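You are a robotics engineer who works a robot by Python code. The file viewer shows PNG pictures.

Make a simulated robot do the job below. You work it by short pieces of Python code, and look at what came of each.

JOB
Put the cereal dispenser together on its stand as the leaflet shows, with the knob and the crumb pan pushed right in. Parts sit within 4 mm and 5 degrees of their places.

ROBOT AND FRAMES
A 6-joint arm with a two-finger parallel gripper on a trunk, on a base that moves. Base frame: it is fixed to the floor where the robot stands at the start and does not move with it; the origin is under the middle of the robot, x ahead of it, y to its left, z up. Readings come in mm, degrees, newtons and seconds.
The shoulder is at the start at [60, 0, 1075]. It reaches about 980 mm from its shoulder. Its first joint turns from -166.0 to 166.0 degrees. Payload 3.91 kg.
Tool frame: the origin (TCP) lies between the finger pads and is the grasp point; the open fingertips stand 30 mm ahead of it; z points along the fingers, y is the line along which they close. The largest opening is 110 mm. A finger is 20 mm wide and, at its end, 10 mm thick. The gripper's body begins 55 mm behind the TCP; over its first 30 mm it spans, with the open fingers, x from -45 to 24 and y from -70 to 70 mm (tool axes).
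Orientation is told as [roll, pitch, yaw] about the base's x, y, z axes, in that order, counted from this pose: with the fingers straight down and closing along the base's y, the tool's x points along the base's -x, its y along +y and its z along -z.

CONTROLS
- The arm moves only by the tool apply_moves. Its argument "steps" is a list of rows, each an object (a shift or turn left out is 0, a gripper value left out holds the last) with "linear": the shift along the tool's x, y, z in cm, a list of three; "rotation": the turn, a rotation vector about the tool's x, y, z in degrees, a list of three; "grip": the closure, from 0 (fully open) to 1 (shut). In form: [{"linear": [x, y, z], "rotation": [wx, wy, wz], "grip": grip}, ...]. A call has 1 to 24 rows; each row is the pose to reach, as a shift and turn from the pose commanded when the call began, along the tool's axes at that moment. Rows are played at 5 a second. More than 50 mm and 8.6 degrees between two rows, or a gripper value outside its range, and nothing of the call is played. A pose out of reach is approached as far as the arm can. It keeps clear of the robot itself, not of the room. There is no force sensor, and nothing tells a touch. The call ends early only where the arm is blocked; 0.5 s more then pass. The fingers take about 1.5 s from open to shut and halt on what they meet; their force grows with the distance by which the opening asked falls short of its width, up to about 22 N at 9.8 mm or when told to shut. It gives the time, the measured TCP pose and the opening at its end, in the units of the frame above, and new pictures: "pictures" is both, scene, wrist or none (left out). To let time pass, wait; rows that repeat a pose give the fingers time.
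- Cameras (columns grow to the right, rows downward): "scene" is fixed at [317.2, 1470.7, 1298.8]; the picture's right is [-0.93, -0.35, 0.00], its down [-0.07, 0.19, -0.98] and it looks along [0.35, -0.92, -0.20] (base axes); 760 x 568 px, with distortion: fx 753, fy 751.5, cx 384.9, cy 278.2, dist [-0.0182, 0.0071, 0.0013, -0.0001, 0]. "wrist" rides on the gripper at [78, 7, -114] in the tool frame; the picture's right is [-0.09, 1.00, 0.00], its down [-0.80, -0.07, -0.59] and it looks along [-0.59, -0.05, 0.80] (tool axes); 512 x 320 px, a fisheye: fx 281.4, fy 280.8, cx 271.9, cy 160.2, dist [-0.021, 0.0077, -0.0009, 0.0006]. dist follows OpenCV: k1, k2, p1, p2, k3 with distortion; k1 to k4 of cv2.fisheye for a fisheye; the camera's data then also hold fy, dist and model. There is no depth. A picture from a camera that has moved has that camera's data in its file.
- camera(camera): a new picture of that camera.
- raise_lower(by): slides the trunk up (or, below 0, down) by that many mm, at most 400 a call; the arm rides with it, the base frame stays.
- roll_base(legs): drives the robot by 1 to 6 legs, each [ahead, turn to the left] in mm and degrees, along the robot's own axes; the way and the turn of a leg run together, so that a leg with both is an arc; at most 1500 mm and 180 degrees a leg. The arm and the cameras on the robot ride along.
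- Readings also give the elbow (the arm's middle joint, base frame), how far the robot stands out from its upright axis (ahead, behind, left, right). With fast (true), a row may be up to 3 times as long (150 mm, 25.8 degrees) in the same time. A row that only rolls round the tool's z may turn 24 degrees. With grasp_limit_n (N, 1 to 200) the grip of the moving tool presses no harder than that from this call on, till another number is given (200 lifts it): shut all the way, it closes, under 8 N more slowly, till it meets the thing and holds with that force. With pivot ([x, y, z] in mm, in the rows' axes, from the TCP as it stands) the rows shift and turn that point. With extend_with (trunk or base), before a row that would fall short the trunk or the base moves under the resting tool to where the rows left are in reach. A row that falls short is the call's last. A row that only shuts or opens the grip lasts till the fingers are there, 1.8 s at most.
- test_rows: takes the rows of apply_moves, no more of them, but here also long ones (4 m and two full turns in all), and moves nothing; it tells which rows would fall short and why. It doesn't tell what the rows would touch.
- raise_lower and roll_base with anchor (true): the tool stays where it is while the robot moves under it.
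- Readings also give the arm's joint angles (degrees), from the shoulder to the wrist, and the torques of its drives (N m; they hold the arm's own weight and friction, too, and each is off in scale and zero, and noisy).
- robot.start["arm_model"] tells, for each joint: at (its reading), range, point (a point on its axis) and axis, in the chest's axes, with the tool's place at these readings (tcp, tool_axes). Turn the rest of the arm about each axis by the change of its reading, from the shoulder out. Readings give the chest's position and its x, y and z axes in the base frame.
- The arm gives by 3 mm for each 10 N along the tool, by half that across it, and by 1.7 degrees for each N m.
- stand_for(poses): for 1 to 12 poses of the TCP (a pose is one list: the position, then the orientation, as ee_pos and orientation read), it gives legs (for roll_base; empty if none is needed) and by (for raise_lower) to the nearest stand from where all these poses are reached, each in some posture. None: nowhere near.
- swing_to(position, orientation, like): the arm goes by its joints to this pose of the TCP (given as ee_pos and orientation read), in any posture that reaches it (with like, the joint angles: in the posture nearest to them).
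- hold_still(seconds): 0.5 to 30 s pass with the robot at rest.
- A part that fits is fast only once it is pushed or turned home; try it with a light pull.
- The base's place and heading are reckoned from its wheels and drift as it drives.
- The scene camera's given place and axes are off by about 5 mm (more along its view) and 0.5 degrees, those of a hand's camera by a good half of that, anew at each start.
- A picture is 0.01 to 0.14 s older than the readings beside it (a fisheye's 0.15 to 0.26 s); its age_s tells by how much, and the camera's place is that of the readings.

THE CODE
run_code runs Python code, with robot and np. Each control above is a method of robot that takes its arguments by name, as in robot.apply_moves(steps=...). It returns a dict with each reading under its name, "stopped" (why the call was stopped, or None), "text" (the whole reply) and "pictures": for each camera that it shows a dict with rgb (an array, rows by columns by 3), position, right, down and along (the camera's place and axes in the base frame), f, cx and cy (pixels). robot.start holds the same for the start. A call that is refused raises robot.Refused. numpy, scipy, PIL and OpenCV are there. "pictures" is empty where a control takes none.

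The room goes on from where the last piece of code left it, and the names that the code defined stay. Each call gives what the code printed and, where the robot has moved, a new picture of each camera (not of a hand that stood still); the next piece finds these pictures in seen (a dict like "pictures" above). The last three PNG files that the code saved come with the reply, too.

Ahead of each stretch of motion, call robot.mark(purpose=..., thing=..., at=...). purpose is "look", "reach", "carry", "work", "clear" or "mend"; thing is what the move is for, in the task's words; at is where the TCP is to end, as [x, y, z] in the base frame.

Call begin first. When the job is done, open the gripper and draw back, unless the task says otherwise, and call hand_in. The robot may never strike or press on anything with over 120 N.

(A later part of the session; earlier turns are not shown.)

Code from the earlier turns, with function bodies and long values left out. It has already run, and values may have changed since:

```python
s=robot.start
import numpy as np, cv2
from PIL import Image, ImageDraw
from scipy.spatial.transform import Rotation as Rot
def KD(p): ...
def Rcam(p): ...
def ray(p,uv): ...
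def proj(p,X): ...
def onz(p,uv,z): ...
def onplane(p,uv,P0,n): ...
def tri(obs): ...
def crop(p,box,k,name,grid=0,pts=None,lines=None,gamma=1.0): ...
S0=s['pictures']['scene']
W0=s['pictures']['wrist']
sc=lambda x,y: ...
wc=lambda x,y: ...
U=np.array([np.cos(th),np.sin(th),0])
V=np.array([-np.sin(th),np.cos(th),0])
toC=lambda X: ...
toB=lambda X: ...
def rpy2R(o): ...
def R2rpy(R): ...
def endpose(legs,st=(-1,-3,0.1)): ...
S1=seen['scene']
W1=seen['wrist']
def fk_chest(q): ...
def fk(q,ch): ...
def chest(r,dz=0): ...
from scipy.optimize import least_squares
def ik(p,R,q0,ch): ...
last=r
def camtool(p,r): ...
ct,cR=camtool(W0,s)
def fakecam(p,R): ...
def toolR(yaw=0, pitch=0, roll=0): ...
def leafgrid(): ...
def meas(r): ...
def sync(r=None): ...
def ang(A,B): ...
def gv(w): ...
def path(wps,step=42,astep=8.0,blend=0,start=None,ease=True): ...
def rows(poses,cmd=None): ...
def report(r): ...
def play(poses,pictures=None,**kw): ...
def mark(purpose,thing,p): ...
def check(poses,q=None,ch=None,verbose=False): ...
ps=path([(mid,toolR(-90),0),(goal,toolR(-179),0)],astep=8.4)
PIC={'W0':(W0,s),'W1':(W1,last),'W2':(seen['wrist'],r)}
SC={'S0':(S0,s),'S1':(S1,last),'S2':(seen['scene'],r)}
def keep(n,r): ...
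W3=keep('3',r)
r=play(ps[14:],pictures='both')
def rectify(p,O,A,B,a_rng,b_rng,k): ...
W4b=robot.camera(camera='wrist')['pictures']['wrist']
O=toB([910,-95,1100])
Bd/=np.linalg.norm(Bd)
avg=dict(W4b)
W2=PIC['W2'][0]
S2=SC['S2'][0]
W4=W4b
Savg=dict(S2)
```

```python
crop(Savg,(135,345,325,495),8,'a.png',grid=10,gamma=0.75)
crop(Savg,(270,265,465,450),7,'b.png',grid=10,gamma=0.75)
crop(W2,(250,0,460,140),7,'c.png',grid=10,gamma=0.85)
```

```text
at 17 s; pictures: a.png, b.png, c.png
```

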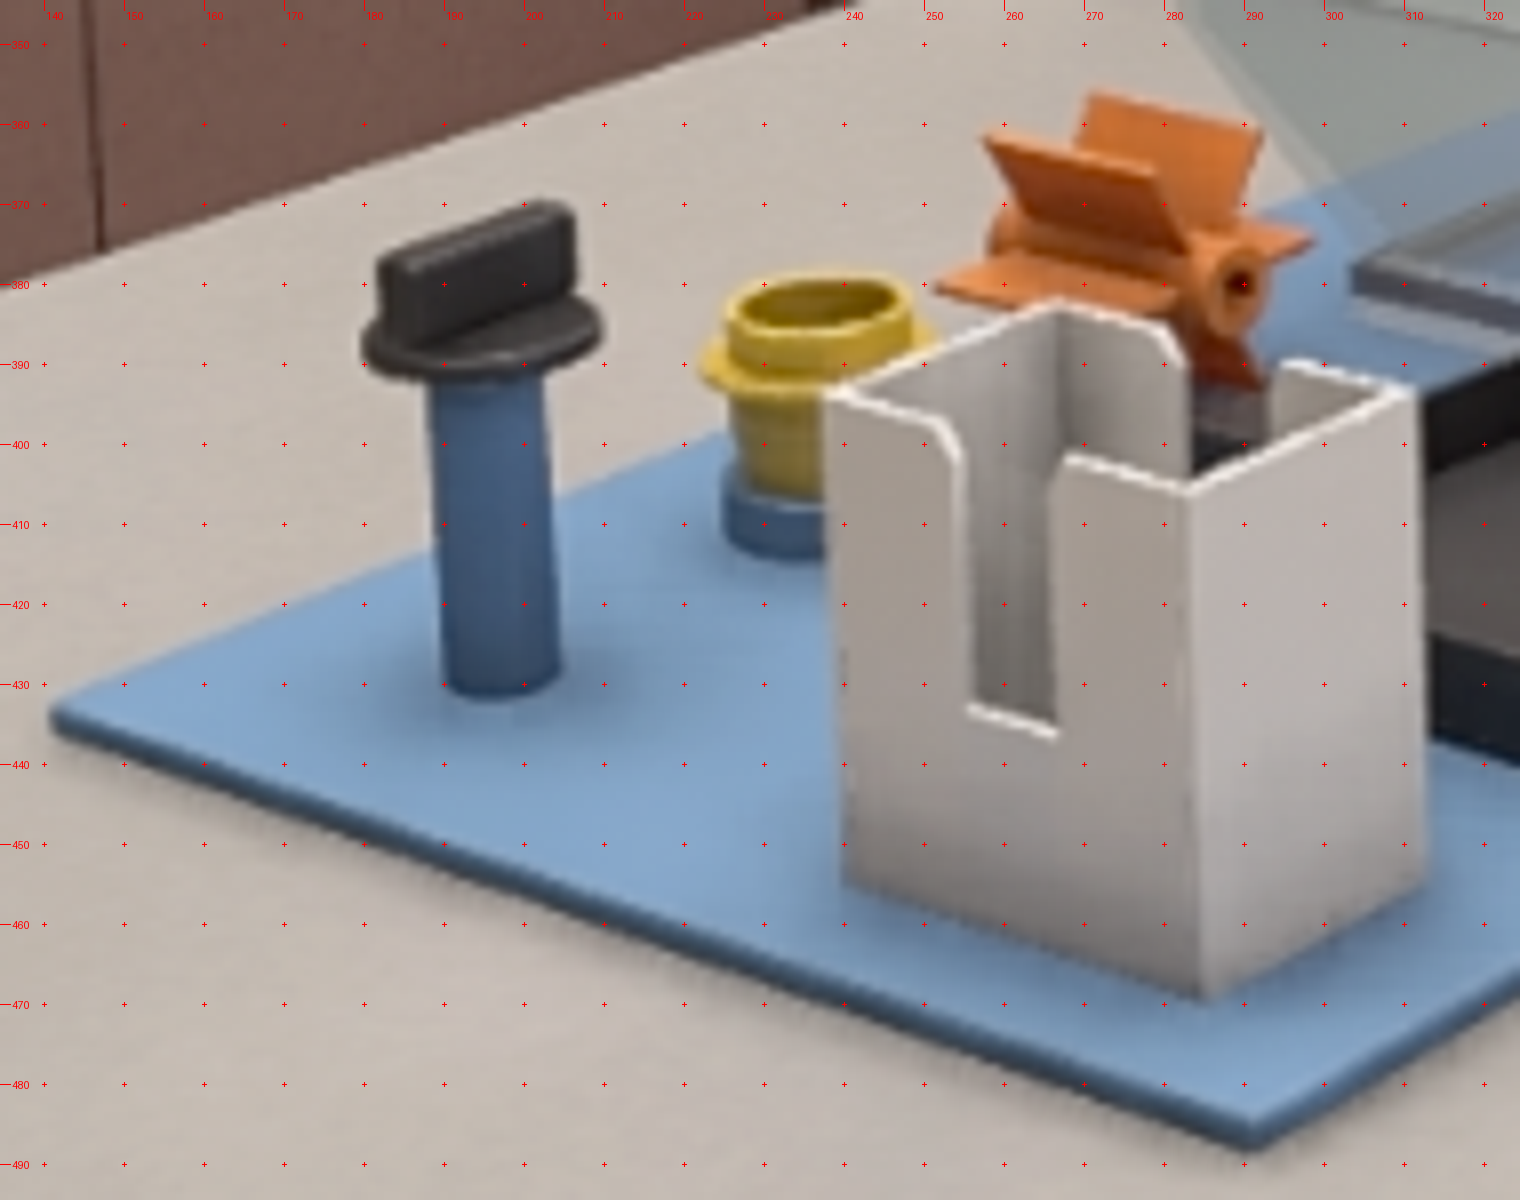

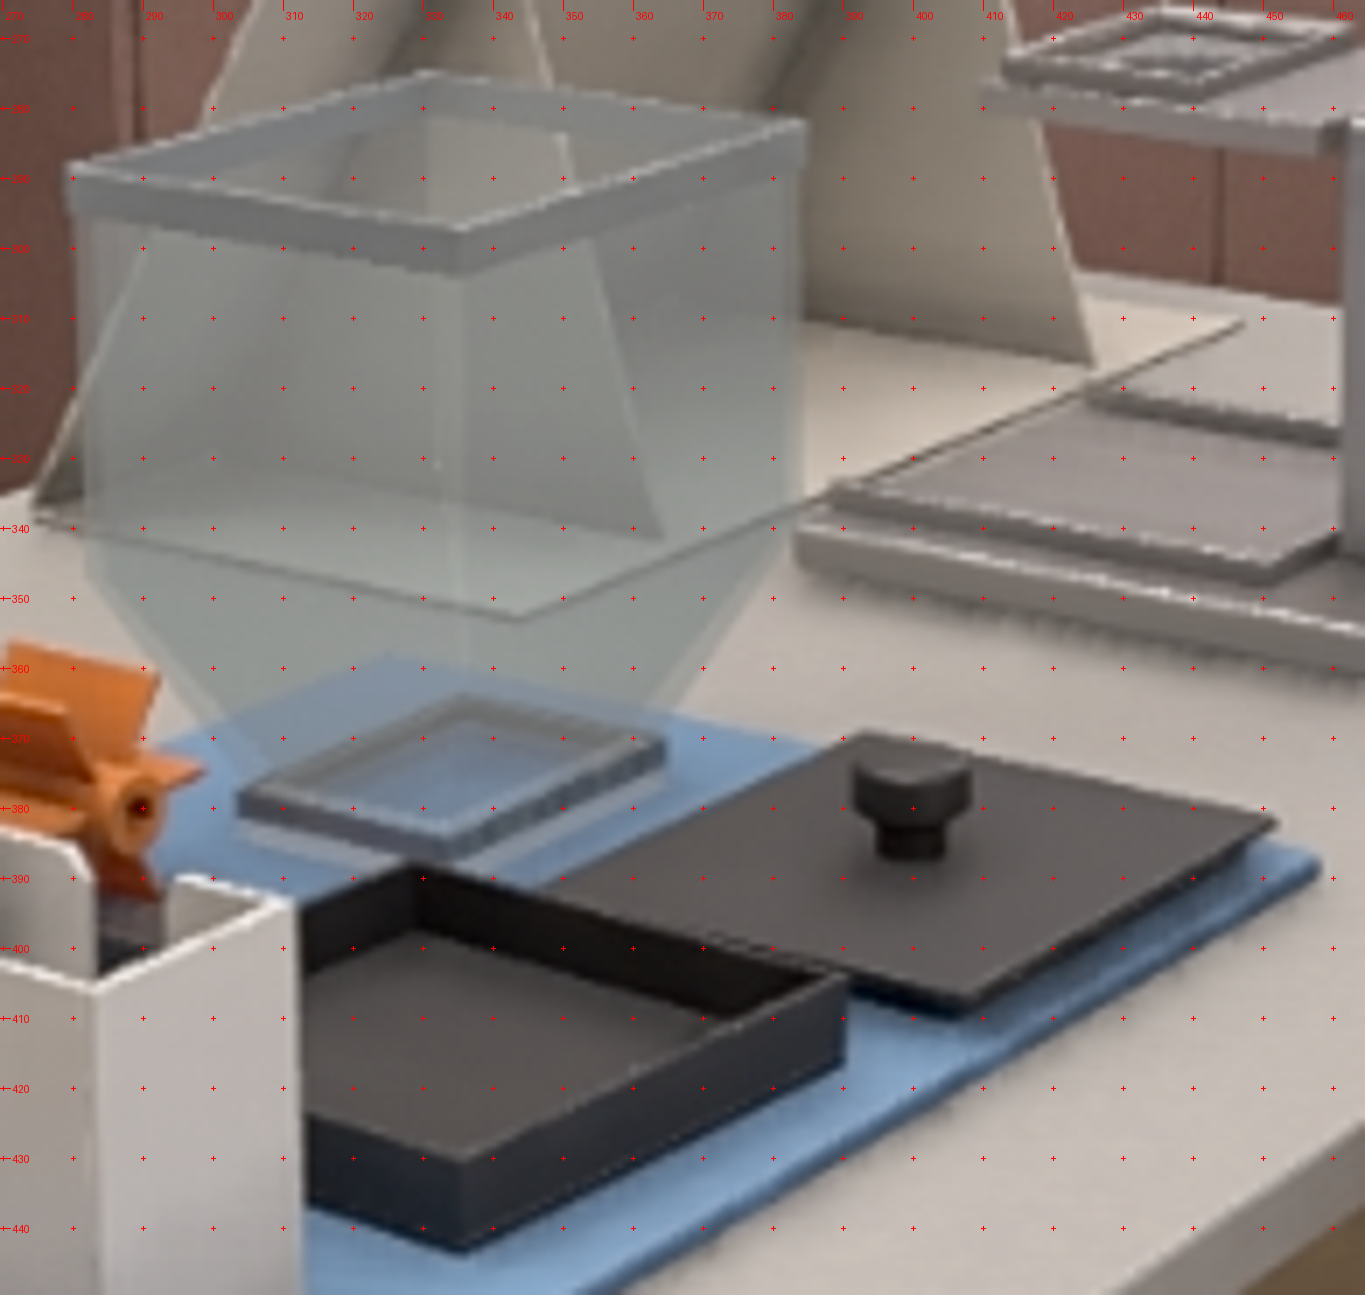

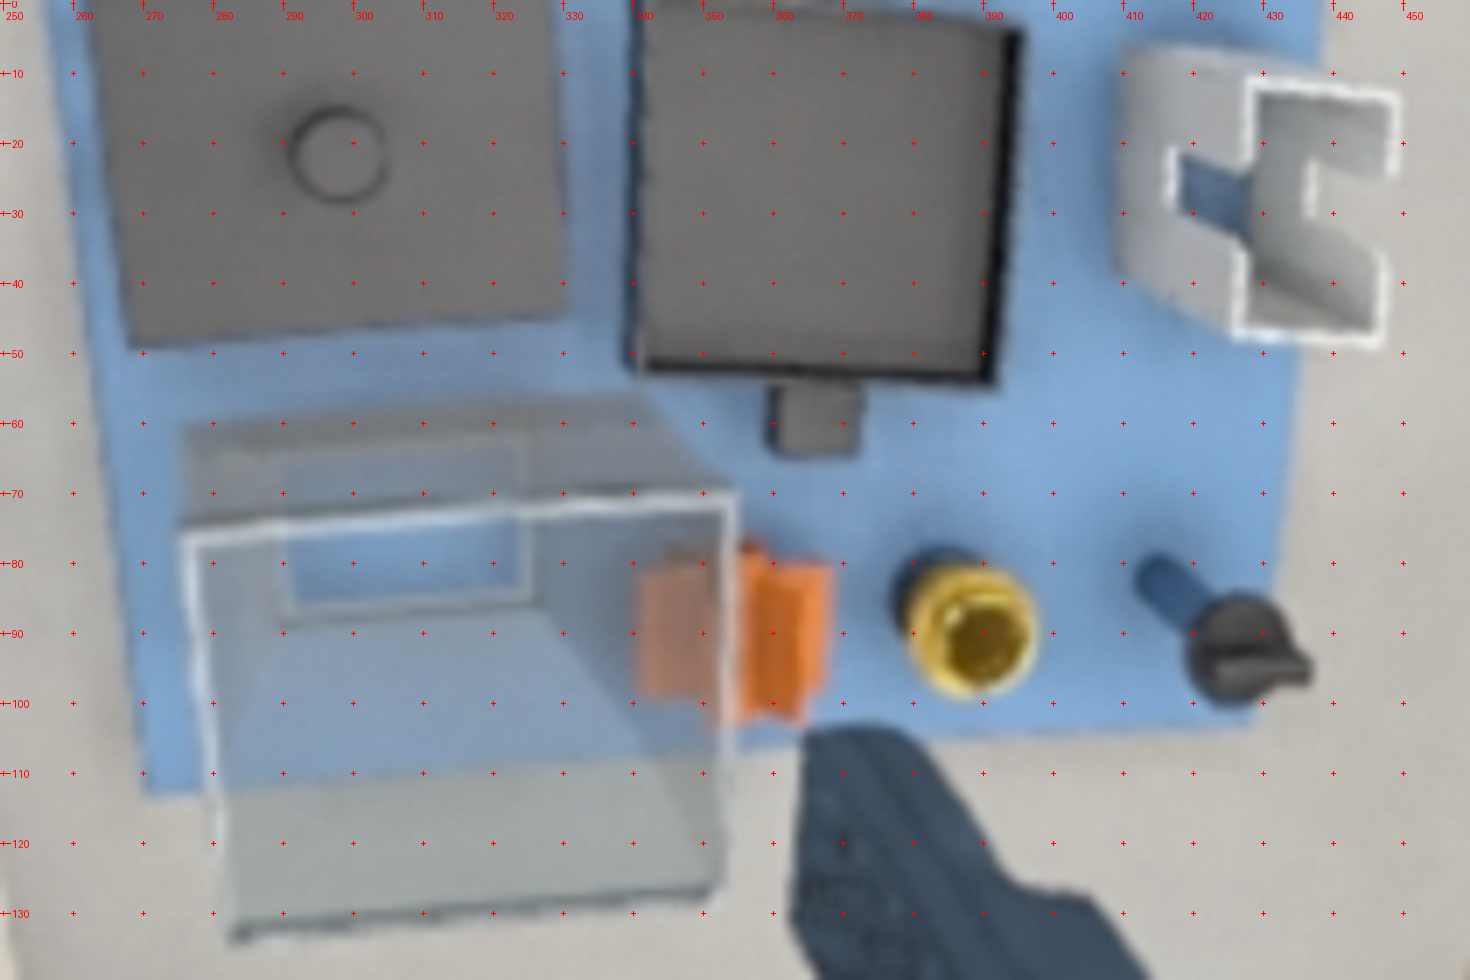

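```python
OBS={}
def add(cam,x0,y0,k,**pts):
    for n,(x,y) in pts.items(): OBS[(cam,n)]=(x0+x/k-.5,y0+y/k-.5)
add('S',375,255,10,sb_nl=(925,1005),sb_nr=(1325,797),sb_fl=(85,850),ct_l=(1037,292),ct_r=(1215,228),arm_fl=(352,218),arm_nl=(838,277),arm_nr=(1070,190),se_fl=(385,178),se_nl=(660,215),se_nr=(885,133),se_fr=(612,103),lf_r=(728,558),fin2=(513,622))
add('W3',165,35,8,sb_fl=(803,105),sb_nl=(85,468),sb_fr=(1097,738),arm_fl=(668,548),arm_fr=(902,985),arm_nl=(152,795),arm_nr=(412,1160),ct_r=(243,1175),se_nl=(335,742),se_fl=(655,605),se_fr=(862,985),se_nr=(585,1105),hole=(610,858))
add('W2',105,20,9,sb_nl=(835,98),sb_nr=(226,247),sb_fl=(978,778),ct_l=(463,283),ct_r=(162,365),arm_nl=(565,435),arm_nr=(160,527),arm_fl=(680,897),arm_fr=(312,958),hole=(438,784),lf_l=(1290,858),lf_r=(68,1025),fin2=(275,1015),fin1=(1008,912))
add('W1',80,30,6,sb_nl=(624,68),sb_nr=(170,190),sb_fl=(746,592),ct_l=(306,243),ct_r=(90,305),arm_nl=(394,362),arm_nr=(97,435),arm_fr=(228,758),lf_l=(988,647),lf_r=(98,752),hole=(318,628))
add('S',135,345,8,mat_fl=(50,708),mat_nl=(1255,1122),h_fl=(825,392),h_nl=(1190,492),h_nr=(1418,390),h_fr=(1058,298))
add('S',270,265,7,mat_nr=(1322,860),mat_fr=(390,652),lid_fr=(862,731),lid_nr=(1280,819),lid_nl=(968,998),pan_nl=(462,1163),pan_nr=(846,975),pan_fr=(413,860),hp_fl=(65,166),hp_nl=(460,232),hp_nr=(807,121),hp_fr=(426,71),lf_l=(524,618),lidk=(912,761),fin1=(665,540))
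add('W2',250,0,7,mat_fr=(145,797),mat_fl=(1255,726),lid_fr=(128,349),lid_fl=(568,316),pan_fl=(1000,392),pan_fr=(637,380),pan_nl=(1027,30),h_nr=(1248,78),h_nl=(1400,92),h_fl=(1383,350),h_fr=(1232,338),hp_nr=(180,534),hp_nl=(738,490),hp_fl=(724,890),hp_fr=(226,938),lidk=(340,158))
add('W1',240,0,6,mat_fr=(186,820),mat_nl=(1347,14),lid_fr=(165,381),lid_fl=(614,348),lid_nr=(122,6),pan_fl=(1037,428),pan_fr=(685,415),pan_nl=(1076,62),pan_nr=(690,16),h_nr=(1298,124),h_nl=(1446,146),h_fl=(1414,393),h_fr=(1280,387),hp_nr=(215,612),hp_nl=(815,567),hp_fl=(778,968),hp_fr=(262,1014),lidk=(386,189))
add('W3',100,0,4,mat_nr=(80,193),lid_nr=(63,177),lid_fr=(250,42),lf_r=(970,686),hp_nr=(75,57),fin1=(765,147),fin2=(947,574))
OBS[('W4','mat_fl')]=(511.5-1478/3,319.5-532/3)
def adj(p,d,local=True):
    c=dict(p); R=Rcam(p); dR=Rot.from_rotvec(np.radians(d[3:6])).as_matrix()
    if local: c['position']=np.array(p['position'])+R@d[:3]; R=R@dR
    else: c['position']=np.array(p['position'])+d[:3]; R=dR@R
    c.update(right=R[:,0],down=R[:,1],along=R[:,2]); return c
CAL={'w':np.zeros(6),'s':np.zeros(6)}; LOOSE={'W3':3}; PV={}; EXTRA=[]
def cam(n,cal=None,pv=None):
    cal=cal or CAL; pv=PV if pv is None else pv
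    if n=='S': return adj(Savg,cal['s'],False)
    return adj(adj(PIC[n][0],cal['w']),pv.get(n,np.zeros(6)))
def BA(show=True):
    names=sorted({n for c,n in OBS if sum(1 for c2,n2 in OBS if n2==n)>1}); views=sorted({c for c,n in OBS if c!='S'})
    X0=np.array([tri([(cam(c),uv) for (c,m),uv in OBS.items() if m==n])[0] for n in names])
    grp={c:([names.index(n) for (c2,n) in OBS if c2==c and n in names],np.array([uv for (c2,n),uv in OBS.items() if c2==c and n in names])) for c in views+['S']}
    nv=len(views)
    def un(x): return {'w':x[:6],'s':x[6:12]},{v:x[12+6*i:18+6*i] for i,v in enumerate(views)},x[12+6*nv:].reshape(-1,3)
    def f(x):
        cal,pv,X=un(x); res=[]
        for c,(ix,uv) in grp.items():
            if len(ix): res.append(((proj(cam(c,cal,pv),X[ix])-uv)/0.5).ravel())
        res+= [cal['w']/[3,3,3,.3,.3,.3],cal['s']/[15,15,6,.5,.5,1]]+[pv[v]/np.array([.4,.4,.4,.05,.05,.05])/LOOSE.get(v,1) for v in views]
        D=dict(zip(names,X))
        for e in EXTRA: res.append(np.atleast_1d(e(cal,D)))
        return np.concatenate(res)
    so=least_squares(f,np.r_[CAL['w'],CAL['s'],np.zeros(6*nv),X0.ravel()],loss='soft_l1',f_scale=1.5)
    cal,pv,X=un(so.x); CAL.update(cal); PV.update(pv); D=dict(zip(names,X))
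    sd=np.sqrt(np.diag(np.linalg.inv(so.jac.T@so.jac)))
    print('w',np.round(cal['w'],2).tolist(),'sd',np.round(sd[:6],2).tolist()); print('s',np.round(cal['s'],2).tolist(),'sd',np.round(sd[6:12],2).tolist())
    for v in views: print(v,np.round(pv[v],2).tolist())
    if show:
        for i,n in enumerate(names):
            print(n,toC(X[i]),sd[12+6*nv+3*i:15+6*nv+3*i],{c:round(float(np.linalg.norm(proj(cam(c),X[i])[0]-uv)),1) for (c,m),uv in OBS.items() if m==n})
    return D
PT=BA()
crop(W4,(90,80,460,220),4,'a.png',grid=10,gamma=0.6)
```

```text
w [1.01, 0.08, -1.51, 0.04, -0.12, 0.06] sd [1.54, 2.16, 2.66, 0.14, 0.16, 0.23]
s [-14.75, -11.38, -5.46, -0.1, -0.22, -0.41] sd [7.1, 7.47, 4.69, 0.18, 0.19, 0.28]
W1 [-0.1, -0.15, -0.15, 0.03, -0.05, 0.09]
W2 [0.13, 0.1, 0.18, -0.03, 0.05, -0.05]
W3 [0.02, 0.75, -0.23, -0.06, 0.03, -0.25]
W4 [-0.02, -0.03, -0.03, 0.0, -0.01, 0.0]
arm_fl [755.7 206.8 987.7] [1.1 1.3 4.2] {'S': 0.3, 'W3': 0.6, 'W2': 0.5}
arm_fr [754.6 106.4 993.3] [1.3 1.8 4.4] {'W3': 0.1, 'W2': 0.4, 'W1': 0.3}
arm_nl [641.4 209.1 988.8] [1.1 1.2 4.1] {'S': 0.2, 'W3': 0.9, 'W2': 0.4, 'W1': 0.6}
arm_nr [640.8 107.2 991. ] [1.4 1.8 4.3] {'S': 0.8, 'W3': 0.6, 'W2': 0.7, 'W1': 0.6}
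ct_l [603.9 195.  987.9] [1.2 1.6 4.2] {'S': 0.2, 'W2': 0.3, 'W1': 0.3}
ct_r [603.1 119.1 989.3] [1.4 1.7 4.2] {'S': 0.7, 'W3': 0.7, 'W2': 0.4, 'W1': 0.5}
fin1 [846.1 240.5 841.7] [1.4 1.6 4.9] {'W2': 0.5, 'S': 0.1, 'W3': 0.3}
fin2 [844.7 -11.7 842.6] [2.  2.9 5.4] {'S': 0.5, 'W2': 0.3, 'W3': 0.2}
h_fl [658.7 798.9 936.4] [2.6 3.1 3.9] {'S': 0.4, 'W2': 0.9, 'W1': 0.1}
h_fr [658.6 741.4 936.3] [2.4 2.8 3.9] {'S': 0.3, 'W2': 0.2, 'W1': 0.3}
h_nl [575.4 799.8 936.4] [2.7 3.2 3.8] {'S': 0.0, 'W2': 0.3, 'W1': 0.2}
h_nr [575.6 741.4 935.7] [2.4 2.9 3.9] {'S': 0.2, 'W2': 0.6, 'W1': 0.7}
hole [716.2 156.1 990.5] [1.2 1.4 4.3] {'W3': 0.2, 'W2': 0.2, 'W1': 0.4}
hp_fl [ 797.6  553.7 1020.3] [2.  2.  3.9] {'S': 1.1, 'W2': 0.9, 'W1': 0.2}
hp_fr [ 797.7  411.9 1020.2] [1.6 1.6 4. ] {'S': 1.0, 'W2': 0.1, 'W1': 0.7}
hp_nl [ 678.5  554.4 1020. ] [1.6 1.9 3.7] {'S': 0.0, 'W2': 0.2, 'W1': 0.2}
hp_nr [ 678.3  411.8 1021. ] [1.1 1.3 3.8] {'S': 0.0, 'W2': 0.5, 'W1': 0.2, 'W3': 0.2}
lf_l [837.8 324.5 841. ] [1.6 1.7 4.8] {'W2': 0.3, 'W1': 0.3, 'S': 0.7}
lf_r [833.8 -93.1 843.5] [2.2 3.6 5.6] {'S': 0.4, 'W2': 0.4, 'W1': 0.6, 'W3': 0.4}
lid_fl [669.1 540.7 860.2] [ 7.9  3.8 25.1] {'W2': 0.1, 'W1': 0.1}
lid_fr [668.9 398.3 858.1] [1.2 1.4 4.4] {'S': 0.8, 'W2': 0.2, 'W1': 0.2, 'W3': 0.3}
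lid_nr [547.1 399.7 857.6] [1.5 1.6 4.3] {'S': 0.4, 'W1': 0.2, 'W3': 0.4}
lidk [608.6 470.1 881.3] [1.5 1.7 4.2] {'S': 0.2, 'W2': 0.2, 'W1': 0.0}
mat_fl [839.9 823.  844.7] [2.7 3.5 4.3] {'S': 0.2, 'W2': 0.6, 'W4': 0.2}
mat_fr [838.9 383.6 845.9] [1.5 1.7 4.7] {'S': 0.2, 'W2': 0.2, 'W1': 0.3}
mat_nl [543.8 824.2 845.1] [2.9 3.5 4.1] {'S': 0.0, 'W1': 0.1}
mat_nr [541.9 387.7 844.4] [1.7 2.  4.4] {'S': 0.5, 'W3': 0.6}
pan_fl [697.4 689.  869.3] [ 7.4  6.7 16.8] {'W2': 0.0, 'W1': 0.0}
pan_fr [690.3 561.7 867.6] [1.7 2.  4.3] {'S': 0.2, 'W2': 0.2, 'W1': 0.3}
pan_nl [570.7 697.5 867.4] [2.3 2.7 4.1] {'S': 0.1, 'W2': 0.3, 'W1': 0.1}
pan_nr [562.  567.5 867.7] [2.1 2.3 4.2] {'S': 0.7, 'W1': 0.9}
sb_fl [796.2 243.7 855.1] [1.2 1.4 4.8] {'S': 0.3, 'W3': 0.2, 'W2': 0.5, 'W1': 0.3}
sb_nl [599.2 246.  856.2] [1.2 1.3 4.6] {'S': 0.2, 'W3': 0.4, 'W2': 0.3, 'W1': 0.2}
sb_nr [599.4  65.8 855.5] [1.7 2.2 4.9] {'S': 0.2, 'W2': 0.3, 'W1': 0.5}
se_fl [750.8 201.5 995.6] [1.2 1.3 4.2] {'S': 0.2, 'W3': 0.2}
se_fr [748.8 112.4 997.7] [1.4 1.8 4.3] {'S': 0.2, 'W3': 0.1}
se_nl [684.1 203.7 995.9] [1.2 1.3 4.1] {'S': 0.1, 'W3': 0.0}
se_nr [684.5 109.  997.2] [1.5 1.7 4.3] {'S': 0.2, 'W3': 0.2}
at 17 s; pictures: a.png
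```

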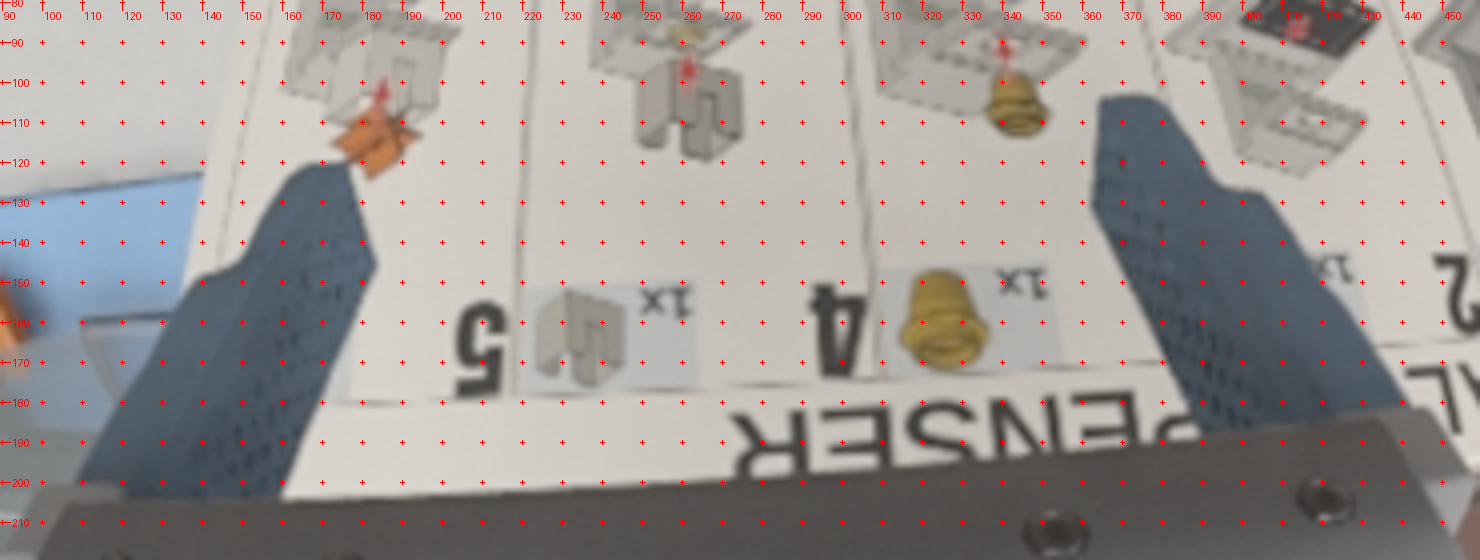

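```python
def tcam(cal=None):
    c=dict(W0); c.update(position=ct,right=cR[:,0],down=cR[:,1],along=cR[:,2]); return adj(c,(cal or CAL)['w'])
for n in PIC: print(n,np.round(camtool(*PIC[n])[0],2).tolist())
tips=np.array([[10,-55,30],[10,55,30],[-10,-55,30],[-10,55,30.]])
print(proj(tcam(),tips)); print(proj(tcam({'w':np.zeros(6)}),tips))
def fingerlines(p,R,w):
    L=[]
    for sg in(-1,1):
        y=sg*w/2; y2=sg*(w/2+10)
        L.append([p+R@np.array(a) for a in [(10,y,-50),(10,y,30),(-10,y,30),(-10,y,-50)]])
        L.append([p+R@np.array(a) for a in [(10,y,30),(10,y2,30),(-10,y2,30),(-10,y,30)]])
    return L
def scam(rgb):
    c=cam('S'); c['rgb']=rgb; return c
ims=[]
for n,box in (('S1',(385,100,465,180)),('S2',(385,25,465,105)),('S3',(335,105,415,185)),('S4',(295,150,375,230))):
    p,rr=SC[n]; ims.append(np.array(crop(scam(p['rgb']),box,8,'a.png',grid=10,lines=fingerlines(*meas(rr),110),gamma=0.7)))
Image.fromarray(np.vstack([np.hstack(ims[:2]),np.hstack(ims[2:])])).save('a.png')
c=tcam(); c['rgb']=W4['rgb']
i1=crop(c,(135,95,195,175),12,'b.png',grid=10,lines=fingerlines(np.zeros(3),np.eye(3),110),gamma=0.6)
i2=crop(c,(350,85,410,165),12,'b.png',grid=10,lines=fingerlines(np.zeros(3),np.eye(3),110),gamma=0.6)
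Image.fromarray(np.hstack([np.array(i1),np.array(i2)])).save('b.png')
```

```text
W0 [77.9, 7.5, -113.76]
W1 [79.16, 8.02, -112.88]
W2 [78.87, 6.54, -114.17]
W3 [78.76, 6.74, -113.25]
W4 [77.46, 7.9, -113.46]
[[177.1 115.5]
 [362.5 100.5]
 [185.1 143.1]
 [360.2 129.9]]
[[177.3 114.9]
 [364.5 100.1]
 [185.4 142.7]
 [362.  129.7]]
at 17 s; pictures: a.png, b.png
```

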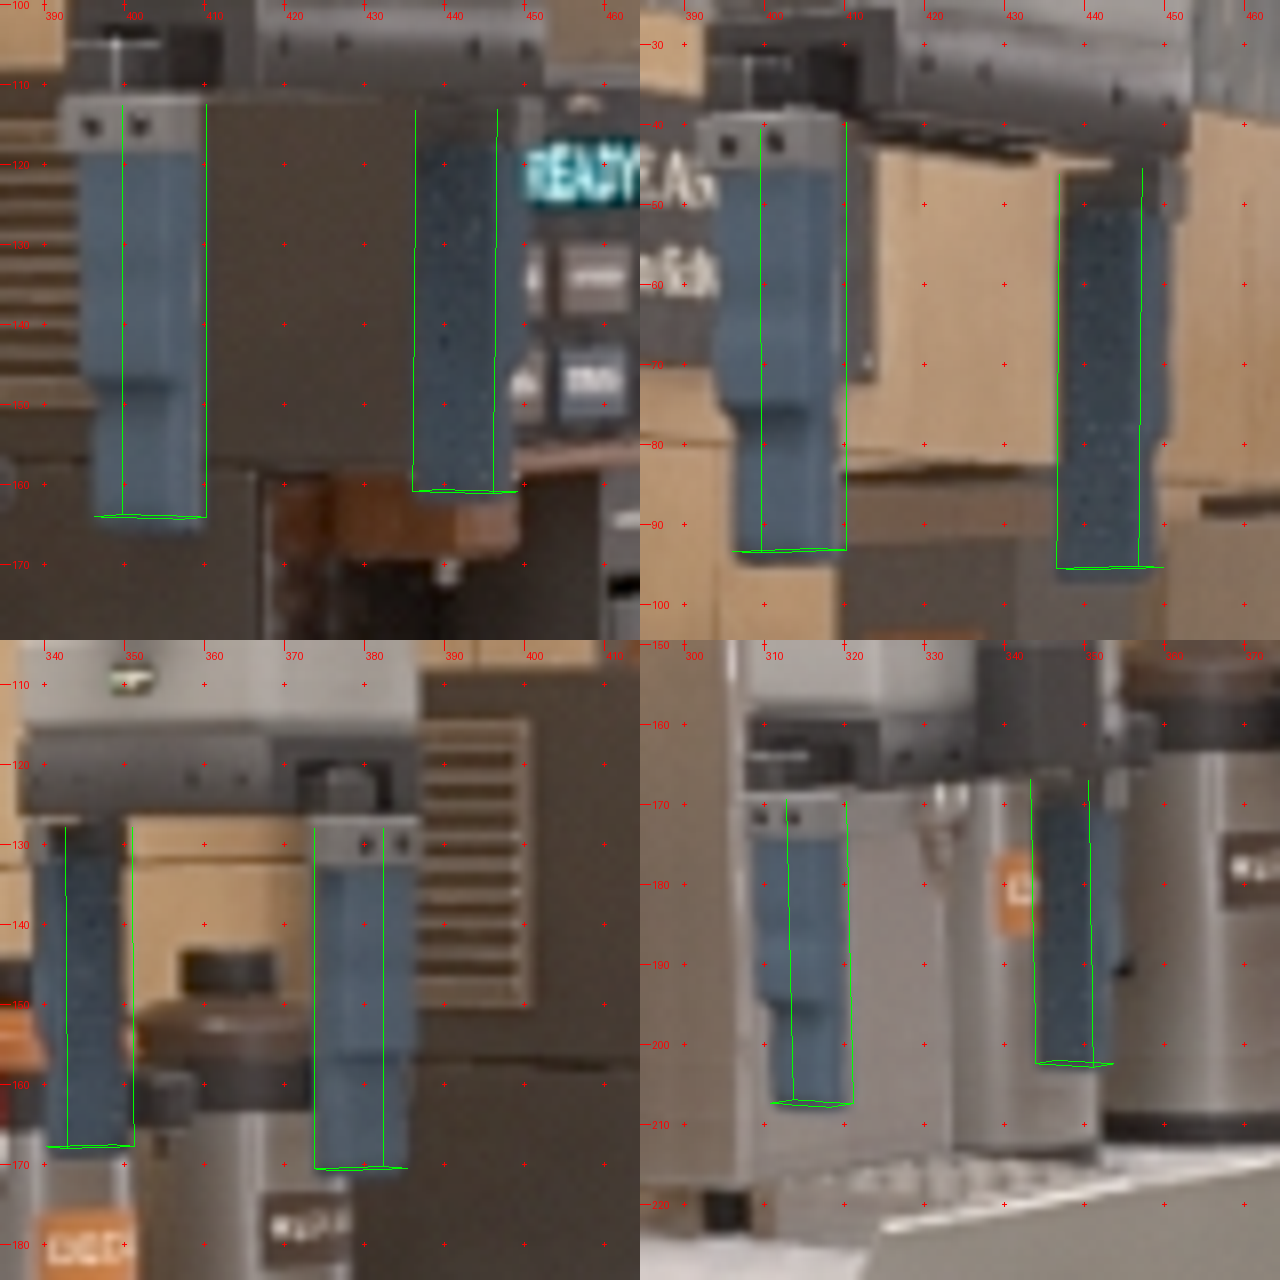

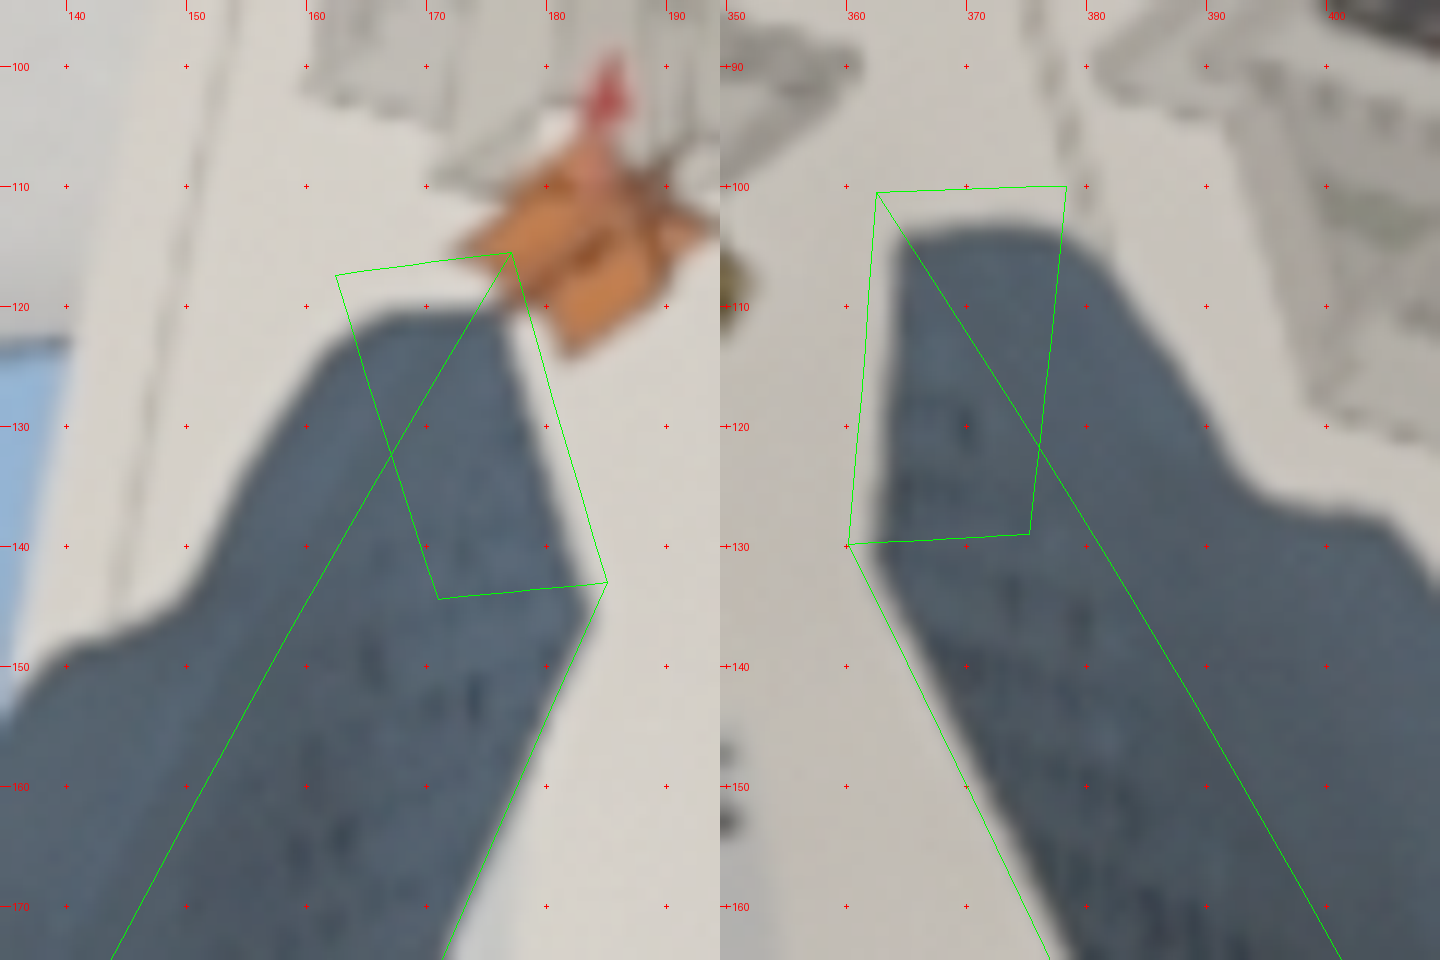

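```python
FT=[('S1',[(403,165.6),(442.3,162.1)]),('S2',[(403,94.7),(442.5,96.7)]),('S3',[(345.3,169.0),(379.6,171.3)]),('S4',[(315.8,207.9),(348.7,202.8)])]
def e_sf(cal,D):
    c=cam('S',cal); out=[]
    for n,uvs in FT:
        p,R=meas(SC[n][1]); w=SC[n][1]['gripper_width']/2+5
        uv=proj(c,[p+R@np.array([0,sg*w,30]) for sg in(-1,1)]); uv=uv[np.argsort(uv[:,0])]
        out.append(((uv-np.array(uvs))/0.5).ravel())
    return np.concatenate(out)
def e_wf(cal,D):
    t=np.array([[9.5,-55,30],[9.5,55,30],[-10,-55,30],[-10,55,30.]])
    return ((proj(tcam(cal),t)-np.array([(176.2,120.0),(364.2,103.3),(183.9,146),(362.2,131.3)]))/1.0).ravel()
def e_lv(cal,D):
    out=[]
    for g in (['mat_fl','mat_fr','mat_nl','mat_nr'],['arm_fl','arm_fr','arm_nl','arm_nr'],['sb_fl','sb_nl','sb_nr'],['h_fl','h_fr','h_nl','h_nr'],['hp_fl','hp_fr','hp_nl','hp_nr'],['pan_fl','pan_fr','pan_nl','pan_nr'],['lid_fl','lid_fr','lid_nr'],['lf_l','lf_r','fin1','fin2'],['se_fl','se_fr','se_nl','se_nr']):
        z=np.array([D[n][2] for n in g]); out.append((z-z.mean())/0.5)
    return np.concatenate(out)
EXTRA[:]=[e_sf,e_wf,e_lv]
PT=BA()
print(e_sf(CAL,PT)*.5, e_wf(CAL,PT))
```

```text
w [0.91, -1.73, -0.78, -0.11, -0.19, 0.23] sd [0.55, 0.5, 0.88, 0.1, 0.09, 0.13]
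s [-15.11, -10.68, -0.87, 0.03, -0.23, -0.43] sd [2.28, 4.2, 1.9, 0.08, 0.08, 0.11]
W1 [-0.09, 0.1, -0.28, 0.02, -0.05, 0.11]
W2 [0.14, 0.13, 0.13, -0.03, 0.05, -0.04]
W3 [-0.36, 1.63, -0.66, -0.03, 0.04, -0.43]
W4 [-0.04, 0.02, -0.05, -0.0, -0.02, -0.0]
arm_fl [754.8 207.6 989.8] [0.9 1.2 1.1] {'S': 0.5, 'W3': 1.0, 'W2': 0.7}
arm_fr [753.8 104.9 990.5] [1.  1.4 1.2] {'W3': 0.5, 'W2': 0.4, 'W1': 0.8}
arm_nl [640.5 209.9 990.1] [0.8 1.1 1.1] {'S': 0.3, 'W3': 0.9, 'W2': 0.5, 'W1': 0.7}
arm_nr [639.9 107.3 990.5] [0.9 1.4 1.1] {'S': 0.4, 'W3': 0.7, 'W2': 0.6, 'W1': 0.6}
ct_l [602.8 196.3 989.2] [0.8 1.3 1.4] {'S': 0.1, 'W2': 0.2, 'W1': 0.2}
ct_r [602.2 119.9 989.7] [0.9 1.3 1.4] {'S': 0.5, 'W3': 0.5, 'W2': 0.3, 'W1': 0.5}
fin1 [845.2 240.8 842.8] [1.  1.3 1.5] {'W2': 0.6, 'S': 0.2, 'W3': 0.2}
fin2 [843.6 -11.5 842.8] [1.3 2.  1.5] {'S': 0.7, 'W2': 0.3, 'W3': 0.3}
h_fl [660.2 797.4 937.5] [1.5 1.6 1.3] {'S': 0.2, 'W2': 0.8, 'W1': 0.3}
h_fr [659.8 740.  937.5] [1.3 1.4 1.3] {'S': 0.1, 'W2': 0.1, 'W1': 0.2}
h_nl [576.9 798.1 937.5] [1.4 1.7 1.3] {'S': 0.1, 'W2': 0.3, 'W1': 0.1}
h_nr [576.7 740.1 937.3] [1.2 1.7 1.3] {'S': 0.2, 'W2': 0.5, 'W1': 0.9}
hole [715.2 156.2 990.3] [0.8 1.3 1.6] {'W3': 0.1, 'W2': 0.2, 'W1': 0.3}
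hp_fl [ 797.   552.4 1021.6] [1.4 1.1 1. ] {'S': 1.8, 'W2': 0.9, 'W1': 0.3}
hp_fr [ 796.6  411.3 1021.6] [1.2 1.  1. ] {'S': 1.4, 'W2': 0.1, 'W1': 0.8}
hp_nl [ 678.3  553.5 1021.5] [0.9 0.9 1. ] {'S': 0.3, 'W2': 0.3, 'W1': 0.2}
hp_nr [ 678.   411.6 1021.7] [0.7 0.8 1. ] {'S': 0.5, 'W2': 0.5, 'W1': 0.4, 'W3': 0.2}
lf_l [837.1 324.4 842.7] [1.2 1.3 1.5] {'W2': 0.3, 'W1': 0.2, 'S': 0.7}
lf_r [832.8 -93.6 842.9] [1.3 2.3 1.5] {'S': 0.1, 'W2': 0.3, 'W1': 0.6, 'W3': 0.5}
lid_fl [670.2 540.5 859.1] [1.2 1.1 1.5] {'W2': 0.1, 'W1': 0.1}
lid_fr [668.7 398.2 859.1] [0.9 1.  1.4] {'S': 0.8, 'W2': 0.1, 'W1': 0.2, 'W3': 0.5}
lid_nr [547.1 399.8 859. ] [0.9 1.1 1.4] {'S': 0.6, 'W1': 0.4, 'W3': 0.3}
lidk [608.8 469.8 882.6] [0.9 1.  1.5] {'S': 0.0, 'W2': 0.1, 'W1': 0.1}
mat_fl [842.2 821.6 845.6] [1.8 1.6 1.4] {'S': 0.2, 'W2': 0.3, 'W4': 0.4}
mat_fr [839.4 382.7 845.9] [1.1 1.3 1.4] {'S': 0.3, 'W2': 0.2, 'W1': 0.3}
mat_nl [545.6 822.7 845.8] [1.5 2.  1.4] {'S': 0.1, 'W1': 0.1}
mat_nr [541.6 387.6 845.7] [1.2 1.5 1.4] {'S': 0.5, 'W3': 0.7}
pan_fl [698.9 688.6 868.7] [1.5 1.5 1.5] {'W2': 0.0, 'W1': 0.0}
pan_fr [690.8 560.9 868.7] [1.1 1.1 1.4] {'S': 0.2, 'W2': 0.2, 'W1': 0.3}
pan_nl [571.9 696.4 868.6] [1.2 1.5 1.4] {'S': 0.3, 'W2': 0.4, 'W1': 0.0}
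pan_nr [562.6 566.9 868.7] [1.2 1.4 1.4] {'S': 0.6, 'W1': 0.7}
sb_fl [795.3 244.  856.5] [0.9 1.2 1.4] {'S': 0.3, 'W3': 0.2, 'W2': 0.4, 'W1': 0.4}
sb_nl [598.8 246.4 856.7] [0.8 1.1 1.4] {'S': 0.4, 'W3': 0.4, 'W2': 0.3, 'W1': 0.4}
sb_nr [598.3  67.3 856.6] [1.1 1.6 1.4] {'S': 0.3, 'W2': 0.2, 'W1': 0.5}
se_fl [750.3 202.4 997.2] [0.9 1.2 1.1] {'S': 0.4, 'W3': 0.3}
se_fr [747.9 112.6 997.5] [1.  1.4 1.1] {'S': 0.6, 'W3': 0.1}
se_nl [683.7 204.4 997.2] [0.9 1.2 1.1] {'S': 0.2, 'W3': 0.2}
se_nr [683.7 109.4 997.4] [1.  1.4 1.1] {'S': 0.5, 'W3': 0.2}
[-0.  -0.3 -0.  -0.2 -0.2 -0.1  0.3 -0.2  0.3 -0.6 -0.3 -0.  -0.   0.1
 -0.1  0. ] [ 1.  -1.4 -0.8 -0.2  1.3 -0.6 -1.1  0.4]
at 17 s; pictures: none, as the robot has not moved
```

```python
cS=cam('S')
def onv(c,uv,v): return toC(onplane(c,uv,v*V,V))
def onu(c,uv,u): return toC(onplane(c,uv,u*U,U))
def onzC(c,uv,z): return toC(onz(c,uv,z))
cp=lambda x0,y0,k:(lambda x,y:(x0+x/k-.5,y0+y/k-.5))
print('leaf top',onv(cS,sc(822,135),324.4),onv(cS,sc(1255,60),-93.6),'bottom',onzC(cS,sc(620,596),842.8))
print('fin tops',onv(cS,sc(880,222),240.8),onv(cS,sc(1142,170),-11.5))
f=cp(100,0,4)
for uv in [(822,0),(950,330),(1095,755)]: print('W3 top edge',onzC(cam('W3'),f(*uv),1095))
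f=cp(375,255,10)
print('rail top outer',onzC(cS,f(135,790),863),onzC(cS,f(765,903),863),'bottom',onzC(cS,f(765,938),856.6),onzC(cS,f(130,825),856.6))
print('rail h',onv(cS,f(765,903),230),'arm bottom',onv(cS,f(838,322),209),'base bottom',onv(cS,f(925,1068),246.4))
f=cp(165,35,8)
print('W3 rail inner corner',onzC(cam('W3'),f(296,462),860),onzC(cam('W3'),f(800,785),860),onzC(cam('W3'),f(1010,692),860),onzC(cam('W3'),f(1070,693),860),'outer',onzC(cam('W3'),f(245,455),863),onzC(cam('W3'),f(812,180),860))
f=cp(240,0,6)
print('tab W1',[onzC(cam('W1'),f(*uv),866) for uv in [(820,421),(902,424),(898,493),(818,491)]])
f=cp(250,0,7)
print('tab W2',[onzC(cam('W2'),f(*uv),866) for uv in [(778,383),(864,385),(860,459),(776,458)]])
ims=[]
def gl(p,R):
    L=[]
    for z in(-55,-85,-100): L.append([p+R@np.array(a) for a in [(24,-70,z),(24,70,z),(-45,70,z),(-45,-70,z),(24,-70,z)]])
    L.append([p+R@np.array(a) for a in [(0,0,0),(0,0,-205)]]); L.append([p+R@np.array(a) for a in [(0,0,-114),(78,7,-114)]])
    return L
for n,box in (('S1',(380,0,500,170)),('S3',(310,10,430,180)),('S4',(280,60,400,230))):
    p,rr=SC[n]; ims.append(np.array(crop(scam(p['rgb']),box,5,'a.png',grid=10,lines=gl(*meas(rr)),gamma=0.7)))
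Image.fromarray(np.hstack(ims)).save('a.png')
O=toB([877,-93.6,1098]); Bd=toB([144,0,-256]); Bd/=np.linalg.norm(Bd)
c4=cam('W4'); c4['rgb']=avg['rgb']
Image.fromarray(rectify(c4,O,V,Bd,(0,420),(140,300),4)).save('b.png')
```

```text
leaf top [ 879.4  324.4 1102.9] [ 875.6  -93.6 1102.7] bottom [1022.2  327.4  842.8]
fin tops [ 908.2  240.8 1045.3] [ 904.7  -11.5 1042.7]
W3 top edge [ 878.5  318.5 1095. ]
W3 top edge [ 875.6  231.8 1095. ]
W3 top edge [ 875.7   76.4 1095. ]
rail top outer [799.7 219.8 863. ] [648.8 219.5 863. ] bottom [647.4 221.9 856.6] [798.2 224.  856.6]
rail h [643.  230.  866.6] arm bottom [640.1 209.  981. ] base bottom [598.3 246.4 844.8]
W3 rail inner corner [649.  221.6 860. ] [717.5  87.  860. ] [776.6  88.9 860. ] [790.1  82.3 860. ] outer [640.1 229.9 863. ] [790.1 228.  860. ]
tab W1 [array([696. , 608.8, 866. ]), array([697.8, 638.4, 866. ]), array([722.8, 638.4, 866. ]), array([721. , 608.9, 866. ])]
tab W2 [array([694.9, 609.2, 866. ]), array([696.4, 639.6, 866. ]), array([722.9, 638.6, 866. ]), array([721.4, 608.5, 866. ])]
at 17 s; pictures: a.png, b.png
```

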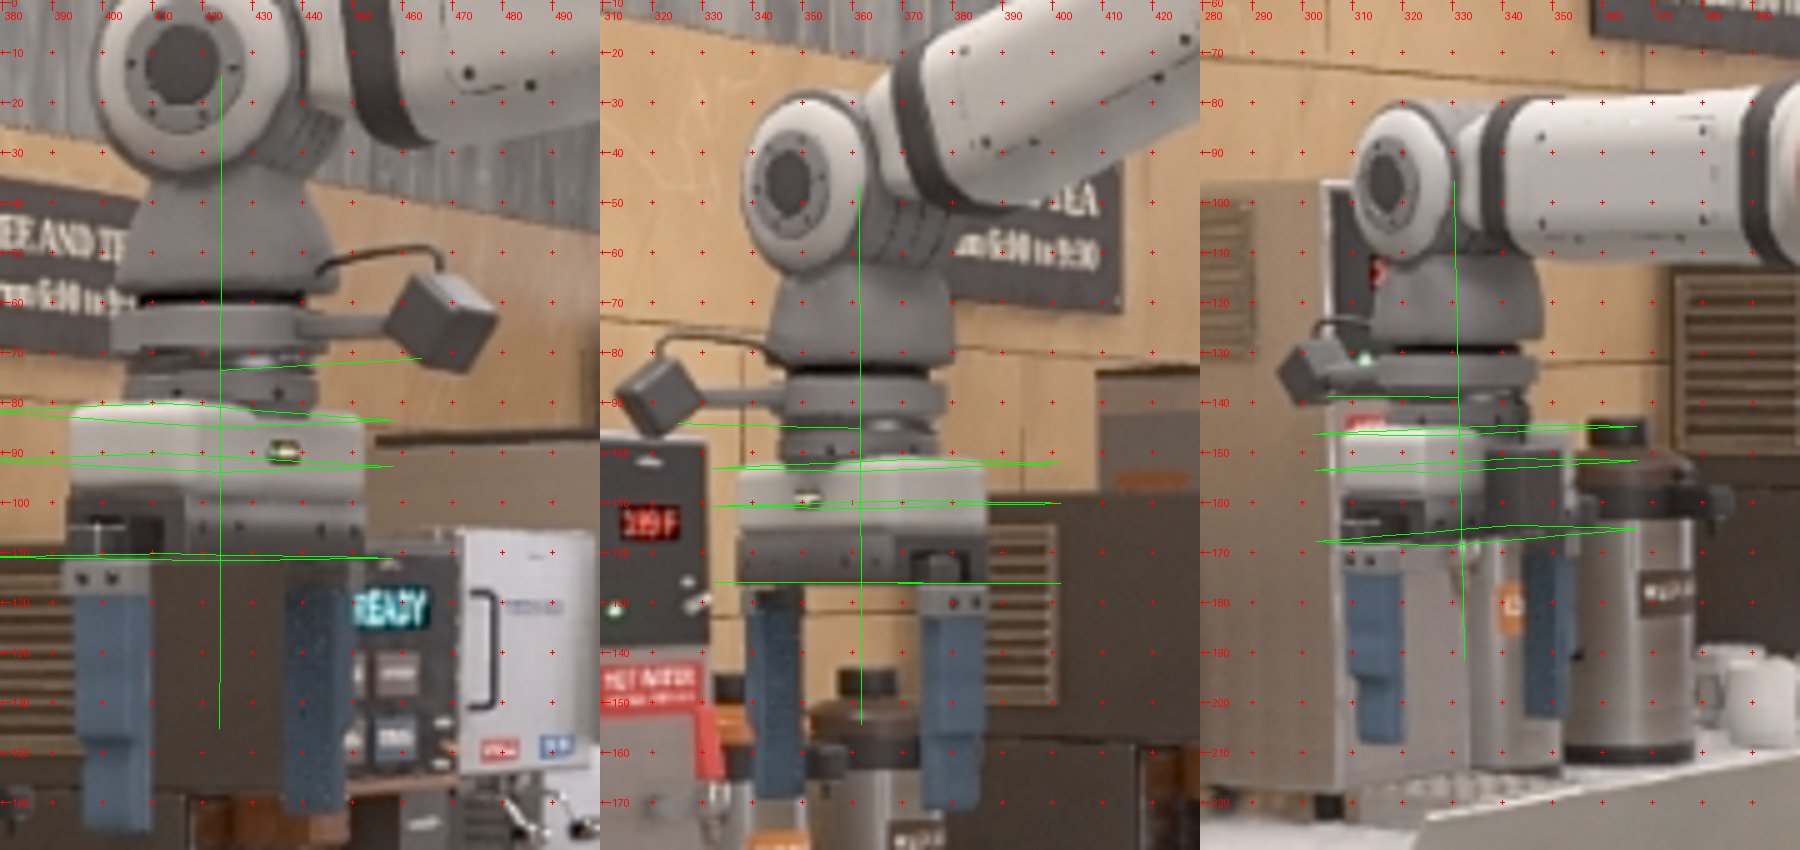

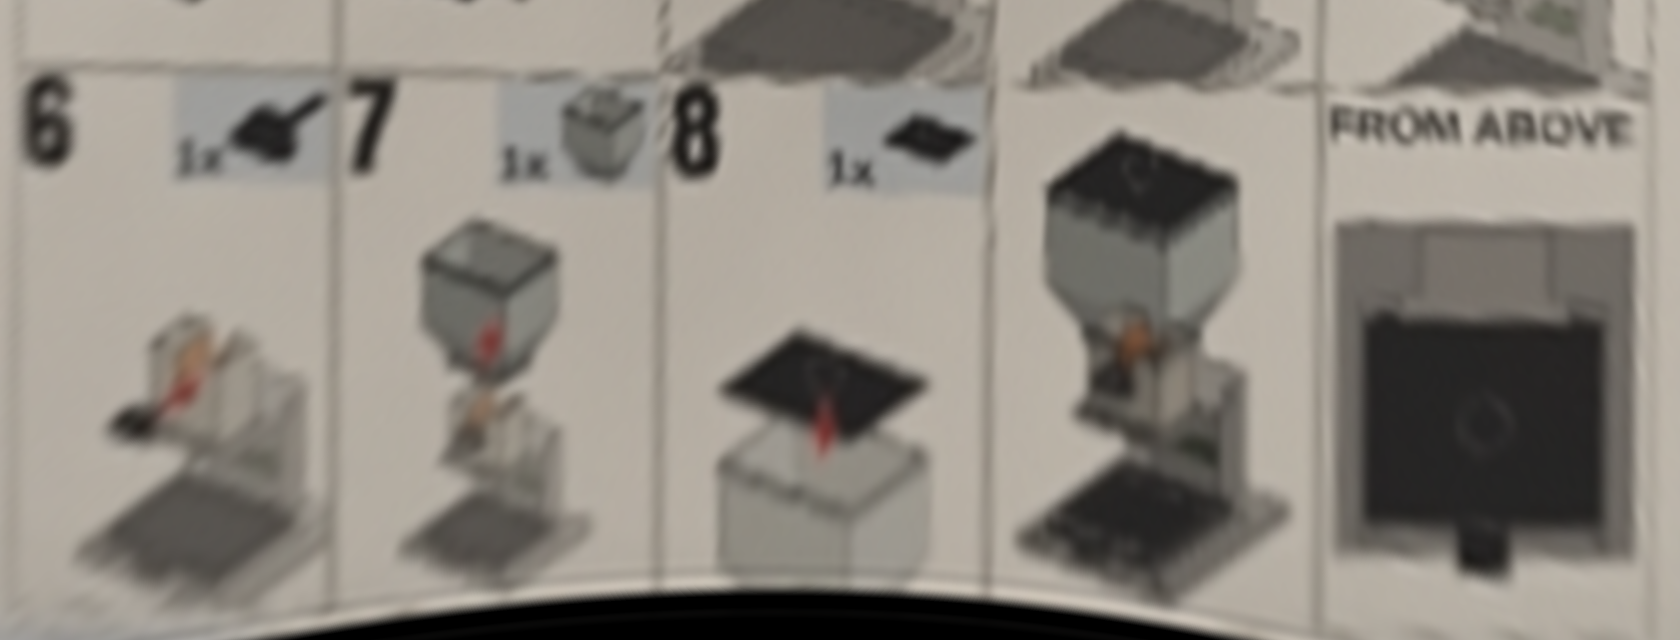

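```python
c=tcam(); c['rgb']=W4['rgb']
L=[]
for hw in (60,70):
    L.append([(24,-hw,-55),(24,hw,-55),(24,hw,-100),(24,-hw,-100),(24,-hw,-55)])
crop(c,(40,160,512,320),3,'a.png',grid=20,lines=L,gamma=0.6)
f=cp(135,345,8)
print('slot +v wall: bottom',onv(cS,f(966,708),797.7),onv(cS,f(1058,735),797.7),'top',onv(cS,f(935,420),797.7),onv(cS,f(960,458),797.7),onv(cS,f(1068,457),797.7))
g=cp(240,0,6); g2=cp(250,0,7)
print('slot -v wall W1',onv(cam('W1'),g(1213,188),741.5),onv(cam('W1'),g(1211,248),741.5),' +v wall',onv(cam('W1'),g(1342,210),796.5),onv(cam('W1'),g(1339,260),796.5))
def T(*o):
    X,e=tri([(cam(n),uv) for n,uv in o]); return toC(X),e
print('spout top',T(('S',f(820,302)),('W1',g(1010,676)),('W2',g2(984,643))))
print('knob bar top',T(('S',f(476,232)),('W1',g(1278,710)),('W2',g2(1270,670))))
print('knob disc',T(('S',f(482,333)),('W1',g(1254,686)),('W2',g2(1238,650))))
print('knob holder foot',onzC(cS,f(502,675),845.8))
print('wheel tip +v horiz, far',T(('S',f(935,288)),('W2',g2(828,690))),'near',T(('S',f(1178,305)),('W2',g2(835,565))))
print('wheel tip +v upper, far',T(('S',f(982,137)),('W2',g2(805,724))))
print('wheel tip -v horiz near',T(('S',f(1315,241)),('W2',g2(638,570)),('W1',g(676,602))))
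crop(W4,(0,130,120,230),10,'b.png',grid=10,gamma=0.8)
crop(Savg,(245,350,305,400),20,'c.png',grid=5,gamma=0.75)
```

```text
slot +v wall: bottom [629.7 797.7 887.4] [608.8 797.7 887.6] top [634.1 797.7 938. ] [628.7 797.7 932.4] [604.1 797.7 937.8]
slot -v wall W1 [608.2 741.5 885.4] [628.5 741.5 886.8]  +v wall [611.7 796.5 885.8] [629.3 796.5 886.8]
spout top (array([782.1, 677. , 893.4]), [1.3, 1.4, 0.5])
knob bar top (array([777.3, 768.1, 934.7]), [1.3, 2.6, 2.0])
knob disc (array([778.3, 767.5, 915. ]), [0.9, 0.8, 0.5])
knob holder foot [782.6 764.6 845.8]
wheel tip +v horiz, far (array([803.3, 625.3, 877.9]), [0.5, 0.5]) near (array([747.6, 619.9, 886.2]), [6.4, 6.4])
wheel tip +v upper, far (array([803. , 608.9, 906.1]), [0.3, 0.3])
wheel tip -v horiz near (array([755.3, 557.5, 876.8]), [1.5, 0.1, 1.5])
at 17 s; pictures: a.png, b.png, c.png
```

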